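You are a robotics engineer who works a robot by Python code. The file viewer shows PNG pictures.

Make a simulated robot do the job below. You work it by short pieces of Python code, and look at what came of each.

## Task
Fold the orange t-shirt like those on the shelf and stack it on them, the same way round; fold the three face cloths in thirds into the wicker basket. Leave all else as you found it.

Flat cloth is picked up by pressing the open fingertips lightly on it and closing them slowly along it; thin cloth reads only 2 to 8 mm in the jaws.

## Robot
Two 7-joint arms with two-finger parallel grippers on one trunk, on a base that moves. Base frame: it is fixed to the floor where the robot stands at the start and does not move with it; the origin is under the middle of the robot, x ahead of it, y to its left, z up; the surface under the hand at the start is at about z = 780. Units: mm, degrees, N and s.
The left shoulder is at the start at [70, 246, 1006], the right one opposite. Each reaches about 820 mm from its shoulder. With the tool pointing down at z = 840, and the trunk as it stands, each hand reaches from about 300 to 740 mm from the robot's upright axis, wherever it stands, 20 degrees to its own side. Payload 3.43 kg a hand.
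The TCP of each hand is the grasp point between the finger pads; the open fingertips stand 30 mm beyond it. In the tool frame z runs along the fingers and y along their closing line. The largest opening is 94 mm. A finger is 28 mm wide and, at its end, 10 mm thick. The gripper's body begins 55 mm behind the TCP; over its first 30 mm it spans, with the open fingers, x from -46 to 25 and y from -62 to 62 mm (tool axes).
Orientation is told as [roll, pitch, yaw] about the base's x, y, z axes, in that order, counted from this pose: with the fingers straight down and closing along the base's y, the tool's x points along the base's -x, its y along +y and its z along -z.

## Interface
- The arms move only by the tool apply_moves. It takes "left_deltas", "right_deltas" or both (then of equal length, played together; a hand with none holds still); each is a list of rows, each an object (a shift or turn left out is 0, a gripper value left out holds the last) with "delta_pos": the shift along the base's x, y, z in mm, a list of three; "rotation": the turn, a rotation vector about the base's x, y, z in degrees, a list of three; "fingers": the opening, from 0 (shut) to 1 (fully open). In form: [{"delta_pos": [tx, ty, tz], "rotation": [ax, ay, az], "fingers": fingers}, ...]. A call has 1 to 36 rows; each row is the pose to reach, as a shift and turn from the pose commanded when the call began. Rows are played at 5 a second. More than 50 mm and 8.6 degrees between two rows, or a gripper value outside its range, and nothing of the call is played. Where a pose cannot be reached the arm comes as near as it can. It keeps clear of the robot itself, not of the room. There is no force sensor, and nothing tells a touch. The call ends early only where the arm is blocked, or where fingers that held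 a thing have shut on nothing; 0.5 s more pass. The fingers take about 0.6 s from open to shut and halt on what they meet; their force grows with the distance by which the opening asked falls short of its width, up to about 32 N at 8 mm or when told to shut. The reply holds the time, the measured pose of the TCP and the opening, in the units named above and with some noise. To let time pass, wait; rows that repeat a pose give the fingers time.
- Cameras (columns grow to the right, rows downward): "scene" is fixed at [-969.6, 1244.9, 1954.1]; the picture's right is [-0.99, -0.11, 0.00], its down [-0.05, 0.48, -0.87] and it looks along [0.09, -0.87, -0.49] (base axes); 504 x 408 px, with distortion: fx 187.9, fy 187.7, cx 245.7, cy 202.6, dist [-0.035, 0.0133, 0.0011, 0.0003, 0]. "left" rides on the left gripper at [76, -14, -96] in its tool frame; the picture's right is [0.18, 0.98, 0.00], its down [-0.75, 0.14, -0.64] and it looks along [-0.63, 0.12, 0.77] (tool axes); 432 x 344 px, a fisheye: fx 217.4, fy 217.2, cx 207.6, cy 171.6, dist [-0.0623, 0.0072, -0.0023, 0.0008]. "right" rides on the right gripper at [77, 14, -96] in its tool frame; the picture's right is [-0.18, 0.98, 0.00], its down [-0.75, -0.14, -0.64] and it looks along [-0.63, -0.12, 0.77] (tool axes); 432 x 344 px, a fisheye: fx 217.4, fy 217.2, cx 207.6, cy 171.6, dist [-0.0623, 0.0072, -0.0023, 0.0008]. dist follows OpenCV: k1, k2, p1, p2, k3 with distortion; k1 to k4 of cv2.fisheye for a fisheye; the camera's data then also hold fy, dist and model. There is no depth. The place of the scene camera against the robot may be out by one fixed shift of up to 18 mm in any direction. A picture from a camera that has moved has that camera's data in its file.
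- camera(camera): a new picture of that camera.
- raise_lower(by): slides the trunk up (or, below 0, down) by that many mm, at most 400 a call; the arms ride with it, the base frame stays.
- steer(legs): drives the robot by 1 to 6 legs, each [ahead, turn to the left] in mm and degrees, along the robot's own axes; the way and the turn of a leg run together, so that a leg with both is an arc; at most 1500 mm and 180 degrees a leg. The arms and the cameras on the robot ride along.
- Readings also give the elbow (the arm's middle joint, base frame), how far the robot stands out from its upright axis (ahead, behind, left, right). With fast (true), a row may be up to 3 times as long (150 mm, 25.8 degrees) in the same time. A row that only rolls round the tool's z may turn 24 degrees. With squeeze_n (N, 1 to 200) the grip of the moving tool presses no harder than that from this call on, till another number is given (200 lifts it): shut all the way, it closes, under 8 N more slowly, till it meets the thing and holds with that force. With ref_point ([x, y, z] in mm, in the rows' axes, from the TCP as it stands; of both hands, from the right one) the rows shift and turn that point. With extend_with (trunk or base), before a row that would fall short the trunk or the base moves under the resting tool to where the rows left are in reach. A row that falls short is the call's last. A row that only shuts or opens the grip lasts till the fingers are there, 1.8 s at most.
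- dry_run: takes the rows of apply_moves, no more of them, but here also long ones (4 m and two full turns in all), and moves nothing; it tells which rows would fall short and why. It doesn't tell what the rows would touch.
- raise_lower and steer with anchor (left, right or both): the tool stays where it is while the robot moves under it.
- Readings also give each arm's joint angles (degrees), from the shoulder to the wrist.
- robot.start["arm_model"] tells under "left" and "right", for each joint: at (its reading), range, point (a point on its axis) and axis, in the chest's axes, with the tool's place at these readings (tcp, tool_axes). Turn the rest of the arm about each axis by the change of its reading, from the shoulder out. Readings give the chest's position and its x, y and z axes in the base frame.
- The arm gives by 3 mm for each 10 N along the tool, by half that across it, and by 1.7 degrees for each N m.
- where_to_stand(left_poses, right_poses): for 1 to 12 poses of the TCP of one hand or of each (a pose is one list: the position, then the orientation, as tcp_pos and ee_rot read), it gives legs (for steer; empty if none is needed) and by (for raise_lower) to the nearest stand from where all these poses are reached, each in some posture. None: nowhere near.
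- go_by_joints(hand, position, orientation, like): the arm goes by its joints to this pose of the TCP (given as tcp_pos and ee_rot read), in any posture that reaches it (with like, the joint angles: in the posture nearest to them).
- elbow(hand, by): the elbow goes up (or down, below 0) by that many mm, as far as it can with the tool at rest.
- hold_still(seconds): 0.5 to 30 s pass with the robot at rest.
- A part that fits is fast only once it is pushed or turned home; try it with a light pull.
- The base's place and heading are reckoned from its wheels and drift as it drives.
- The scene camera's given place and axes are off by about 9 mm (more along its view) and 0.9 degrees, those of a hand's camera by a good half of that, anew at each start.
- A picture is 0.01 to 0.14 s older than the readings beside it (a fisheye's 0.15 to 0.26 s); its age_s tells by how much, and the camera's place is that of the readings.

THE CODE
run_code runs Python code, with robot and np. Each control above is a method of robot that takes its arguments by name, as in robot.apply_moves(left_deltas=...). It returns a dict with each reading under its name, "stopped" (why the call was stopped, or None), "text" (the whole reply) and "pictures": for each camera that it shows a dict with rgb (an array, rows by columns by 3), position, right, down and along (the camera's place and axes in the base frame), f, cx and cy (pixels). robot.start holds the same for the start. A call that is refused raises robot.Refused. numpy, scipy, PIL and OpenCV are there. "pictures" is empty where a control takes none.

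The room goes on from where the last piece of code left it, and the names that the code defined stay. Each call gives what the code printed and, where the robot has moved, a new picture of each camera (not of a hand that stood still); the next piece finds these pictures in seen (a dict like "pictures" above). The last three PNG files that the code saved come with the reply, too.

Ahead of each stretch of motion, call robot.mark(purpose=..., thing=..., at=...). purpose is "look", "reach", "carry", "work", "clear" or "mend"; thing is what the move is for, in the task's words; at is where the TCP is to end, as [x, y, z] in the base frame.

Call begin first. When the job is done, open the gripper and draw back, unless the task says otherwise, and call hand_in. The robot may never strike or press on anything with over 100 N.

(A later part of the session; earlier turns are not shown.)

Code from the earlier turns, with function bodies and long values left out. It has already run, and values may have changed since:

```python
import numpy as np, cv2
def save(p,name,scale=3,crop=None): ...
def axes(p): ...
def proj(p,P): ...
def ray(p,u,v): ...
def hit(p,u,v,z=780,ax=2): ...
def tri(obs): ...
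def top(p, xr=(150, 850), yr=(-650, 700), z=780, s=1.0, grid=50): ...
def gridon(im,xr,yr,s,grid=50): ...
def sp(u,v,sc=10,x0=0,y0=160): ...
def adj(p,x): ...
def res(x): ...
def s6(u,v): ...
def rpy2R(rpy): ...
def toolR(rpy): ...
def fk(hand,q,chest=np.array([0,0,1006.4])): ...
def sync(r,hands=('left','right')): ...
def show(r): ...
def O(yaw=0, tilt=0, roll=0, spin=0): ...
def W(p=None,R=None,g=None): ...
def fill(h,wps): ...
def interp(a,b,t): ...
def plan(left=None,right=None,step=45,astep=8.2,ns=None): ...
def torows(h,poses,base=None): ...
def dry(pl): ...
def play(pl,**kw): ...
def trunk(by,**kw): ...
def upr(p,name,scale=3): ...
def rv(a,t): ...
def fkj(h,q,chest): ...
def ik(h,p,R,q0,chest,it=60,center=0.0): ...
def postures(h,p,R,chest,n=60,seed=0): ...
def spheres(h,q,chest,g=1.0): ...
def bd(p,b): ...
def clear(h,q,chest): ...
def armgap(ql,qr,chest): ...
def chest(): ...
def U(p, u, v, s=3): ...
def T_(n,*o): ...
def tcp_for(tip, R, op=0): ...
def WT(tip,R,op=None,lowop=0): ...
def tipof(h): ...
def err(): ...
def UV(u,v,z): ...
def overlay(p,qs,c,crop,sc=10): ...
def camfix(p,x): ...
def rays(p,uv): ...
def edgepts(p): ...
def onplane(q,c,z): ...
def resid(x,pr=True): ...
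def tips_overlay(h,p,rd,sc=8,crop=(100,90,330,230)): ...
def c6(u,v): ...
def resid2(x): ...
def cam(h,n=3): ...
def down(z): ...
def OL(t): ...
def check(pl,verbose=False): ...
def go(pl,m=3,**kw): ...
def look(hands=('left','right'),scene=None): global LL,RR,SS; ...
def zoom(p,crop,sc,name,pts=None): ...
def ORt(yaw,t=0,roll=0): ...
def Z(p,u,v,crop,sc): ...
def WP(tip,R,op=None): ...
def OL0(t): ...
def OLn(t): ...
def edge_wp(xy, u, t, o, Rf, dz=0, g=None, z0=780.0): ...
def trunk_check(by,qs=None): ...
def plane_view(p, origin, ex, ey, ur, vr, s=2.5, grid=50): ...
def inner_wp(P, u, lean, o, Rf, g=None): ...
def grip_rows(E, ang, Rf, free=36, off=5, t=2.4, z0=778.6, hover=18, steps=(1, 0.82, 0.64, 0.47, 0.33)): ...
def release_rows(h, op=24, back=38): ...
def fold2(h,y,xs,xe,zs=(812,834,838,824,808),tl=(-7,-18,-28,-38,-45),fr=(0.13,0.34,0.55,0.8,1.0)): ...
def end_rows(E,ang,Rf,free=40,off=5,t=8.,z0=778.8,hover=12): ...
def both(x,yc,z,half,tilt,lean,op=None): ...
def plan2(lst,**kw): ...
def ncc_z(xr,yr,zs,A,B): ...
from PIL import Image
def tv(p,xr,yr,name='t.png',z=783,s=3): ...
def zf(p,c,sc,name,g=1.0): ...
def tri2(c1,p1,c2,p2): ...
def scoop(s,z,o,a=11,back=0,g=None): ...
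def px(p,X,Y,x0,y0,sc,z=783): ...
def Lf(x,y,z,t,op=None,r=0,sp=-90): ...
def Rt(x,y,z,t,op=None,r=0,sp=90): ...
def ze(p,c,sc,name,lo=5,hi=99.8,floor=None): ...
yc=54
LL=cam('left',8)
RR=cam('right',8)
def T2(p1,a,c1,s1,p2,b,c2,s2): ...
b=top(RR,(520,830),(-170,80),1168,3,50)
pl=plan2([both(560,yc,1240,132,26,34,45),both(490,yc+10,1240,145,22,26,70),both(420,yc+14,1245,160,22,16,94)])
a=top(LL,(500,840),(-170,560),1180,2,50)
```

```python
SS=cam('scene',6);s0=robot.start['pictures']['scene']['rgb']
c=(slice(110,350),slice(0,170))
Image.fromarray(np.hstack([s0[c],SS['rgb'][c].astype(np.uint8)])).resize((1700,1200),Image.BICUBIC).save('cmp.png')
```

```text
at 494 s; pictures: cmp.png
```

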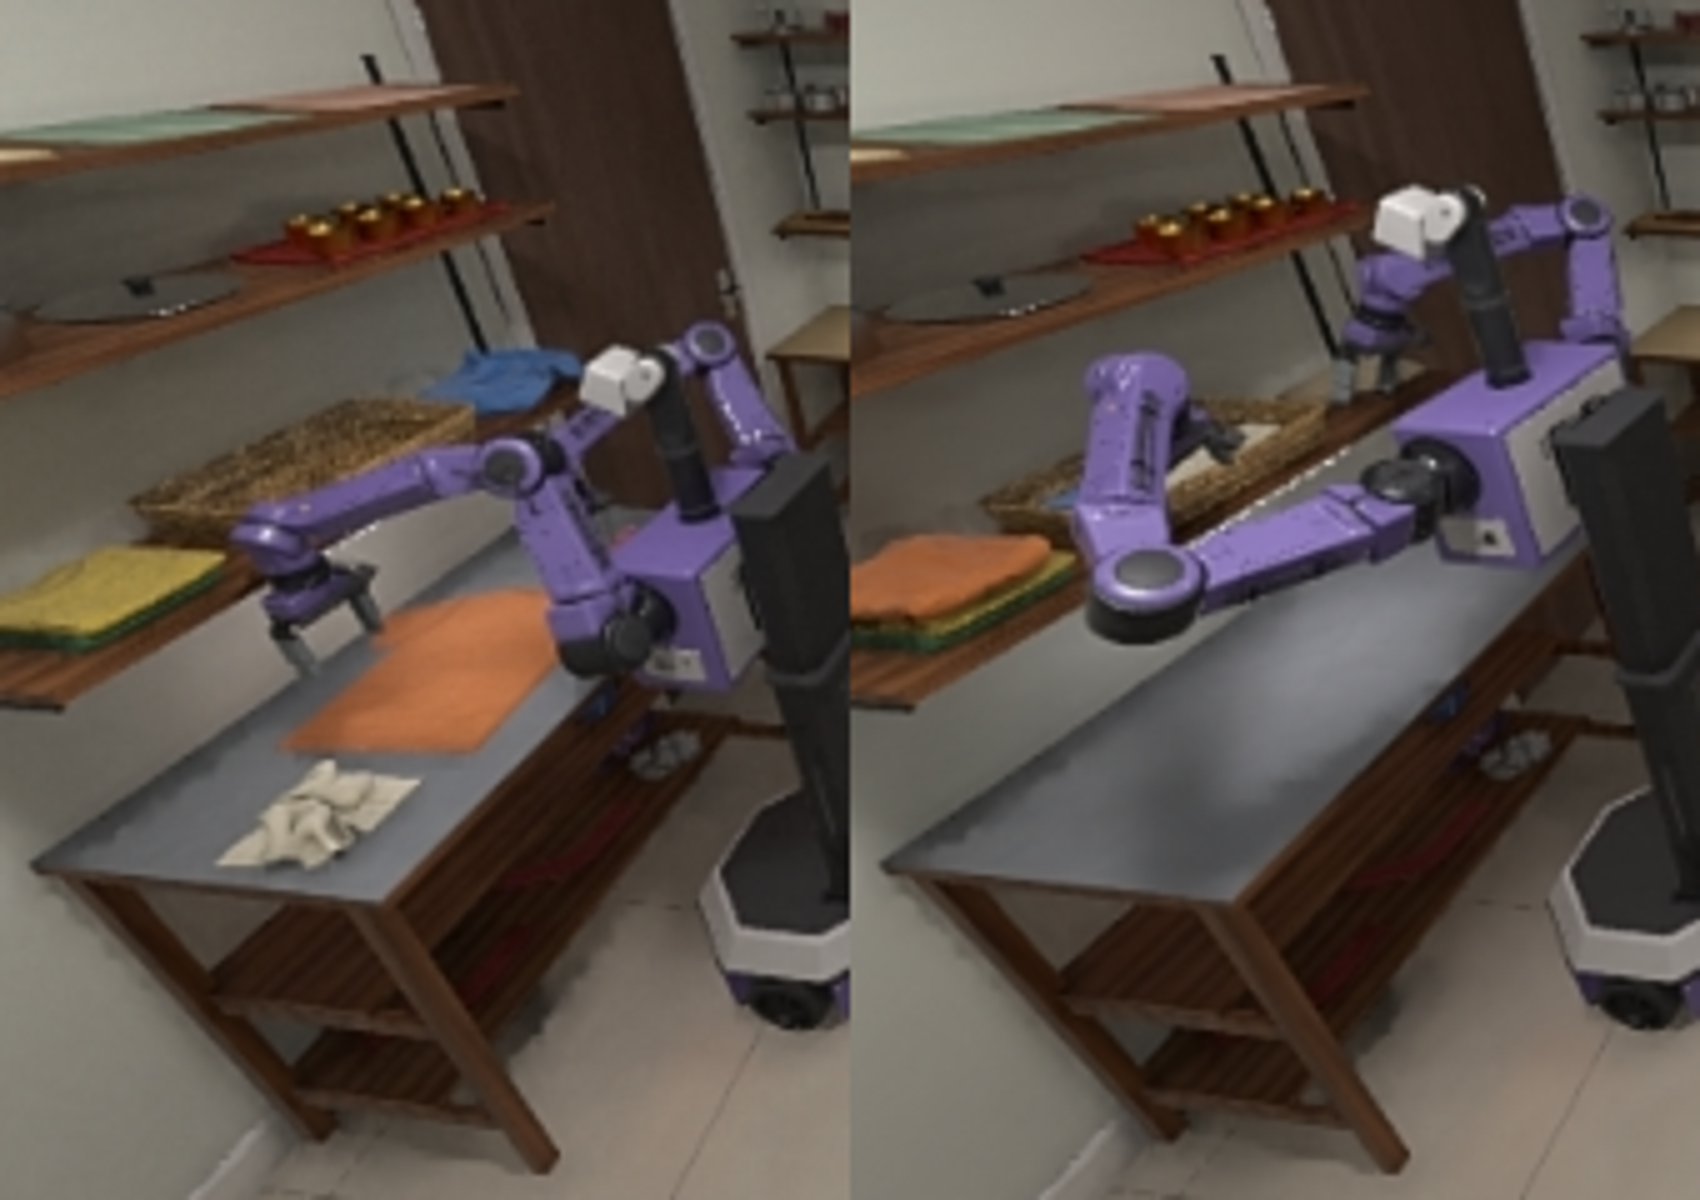

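Request:
hand_in()

```text
Handed in.
```

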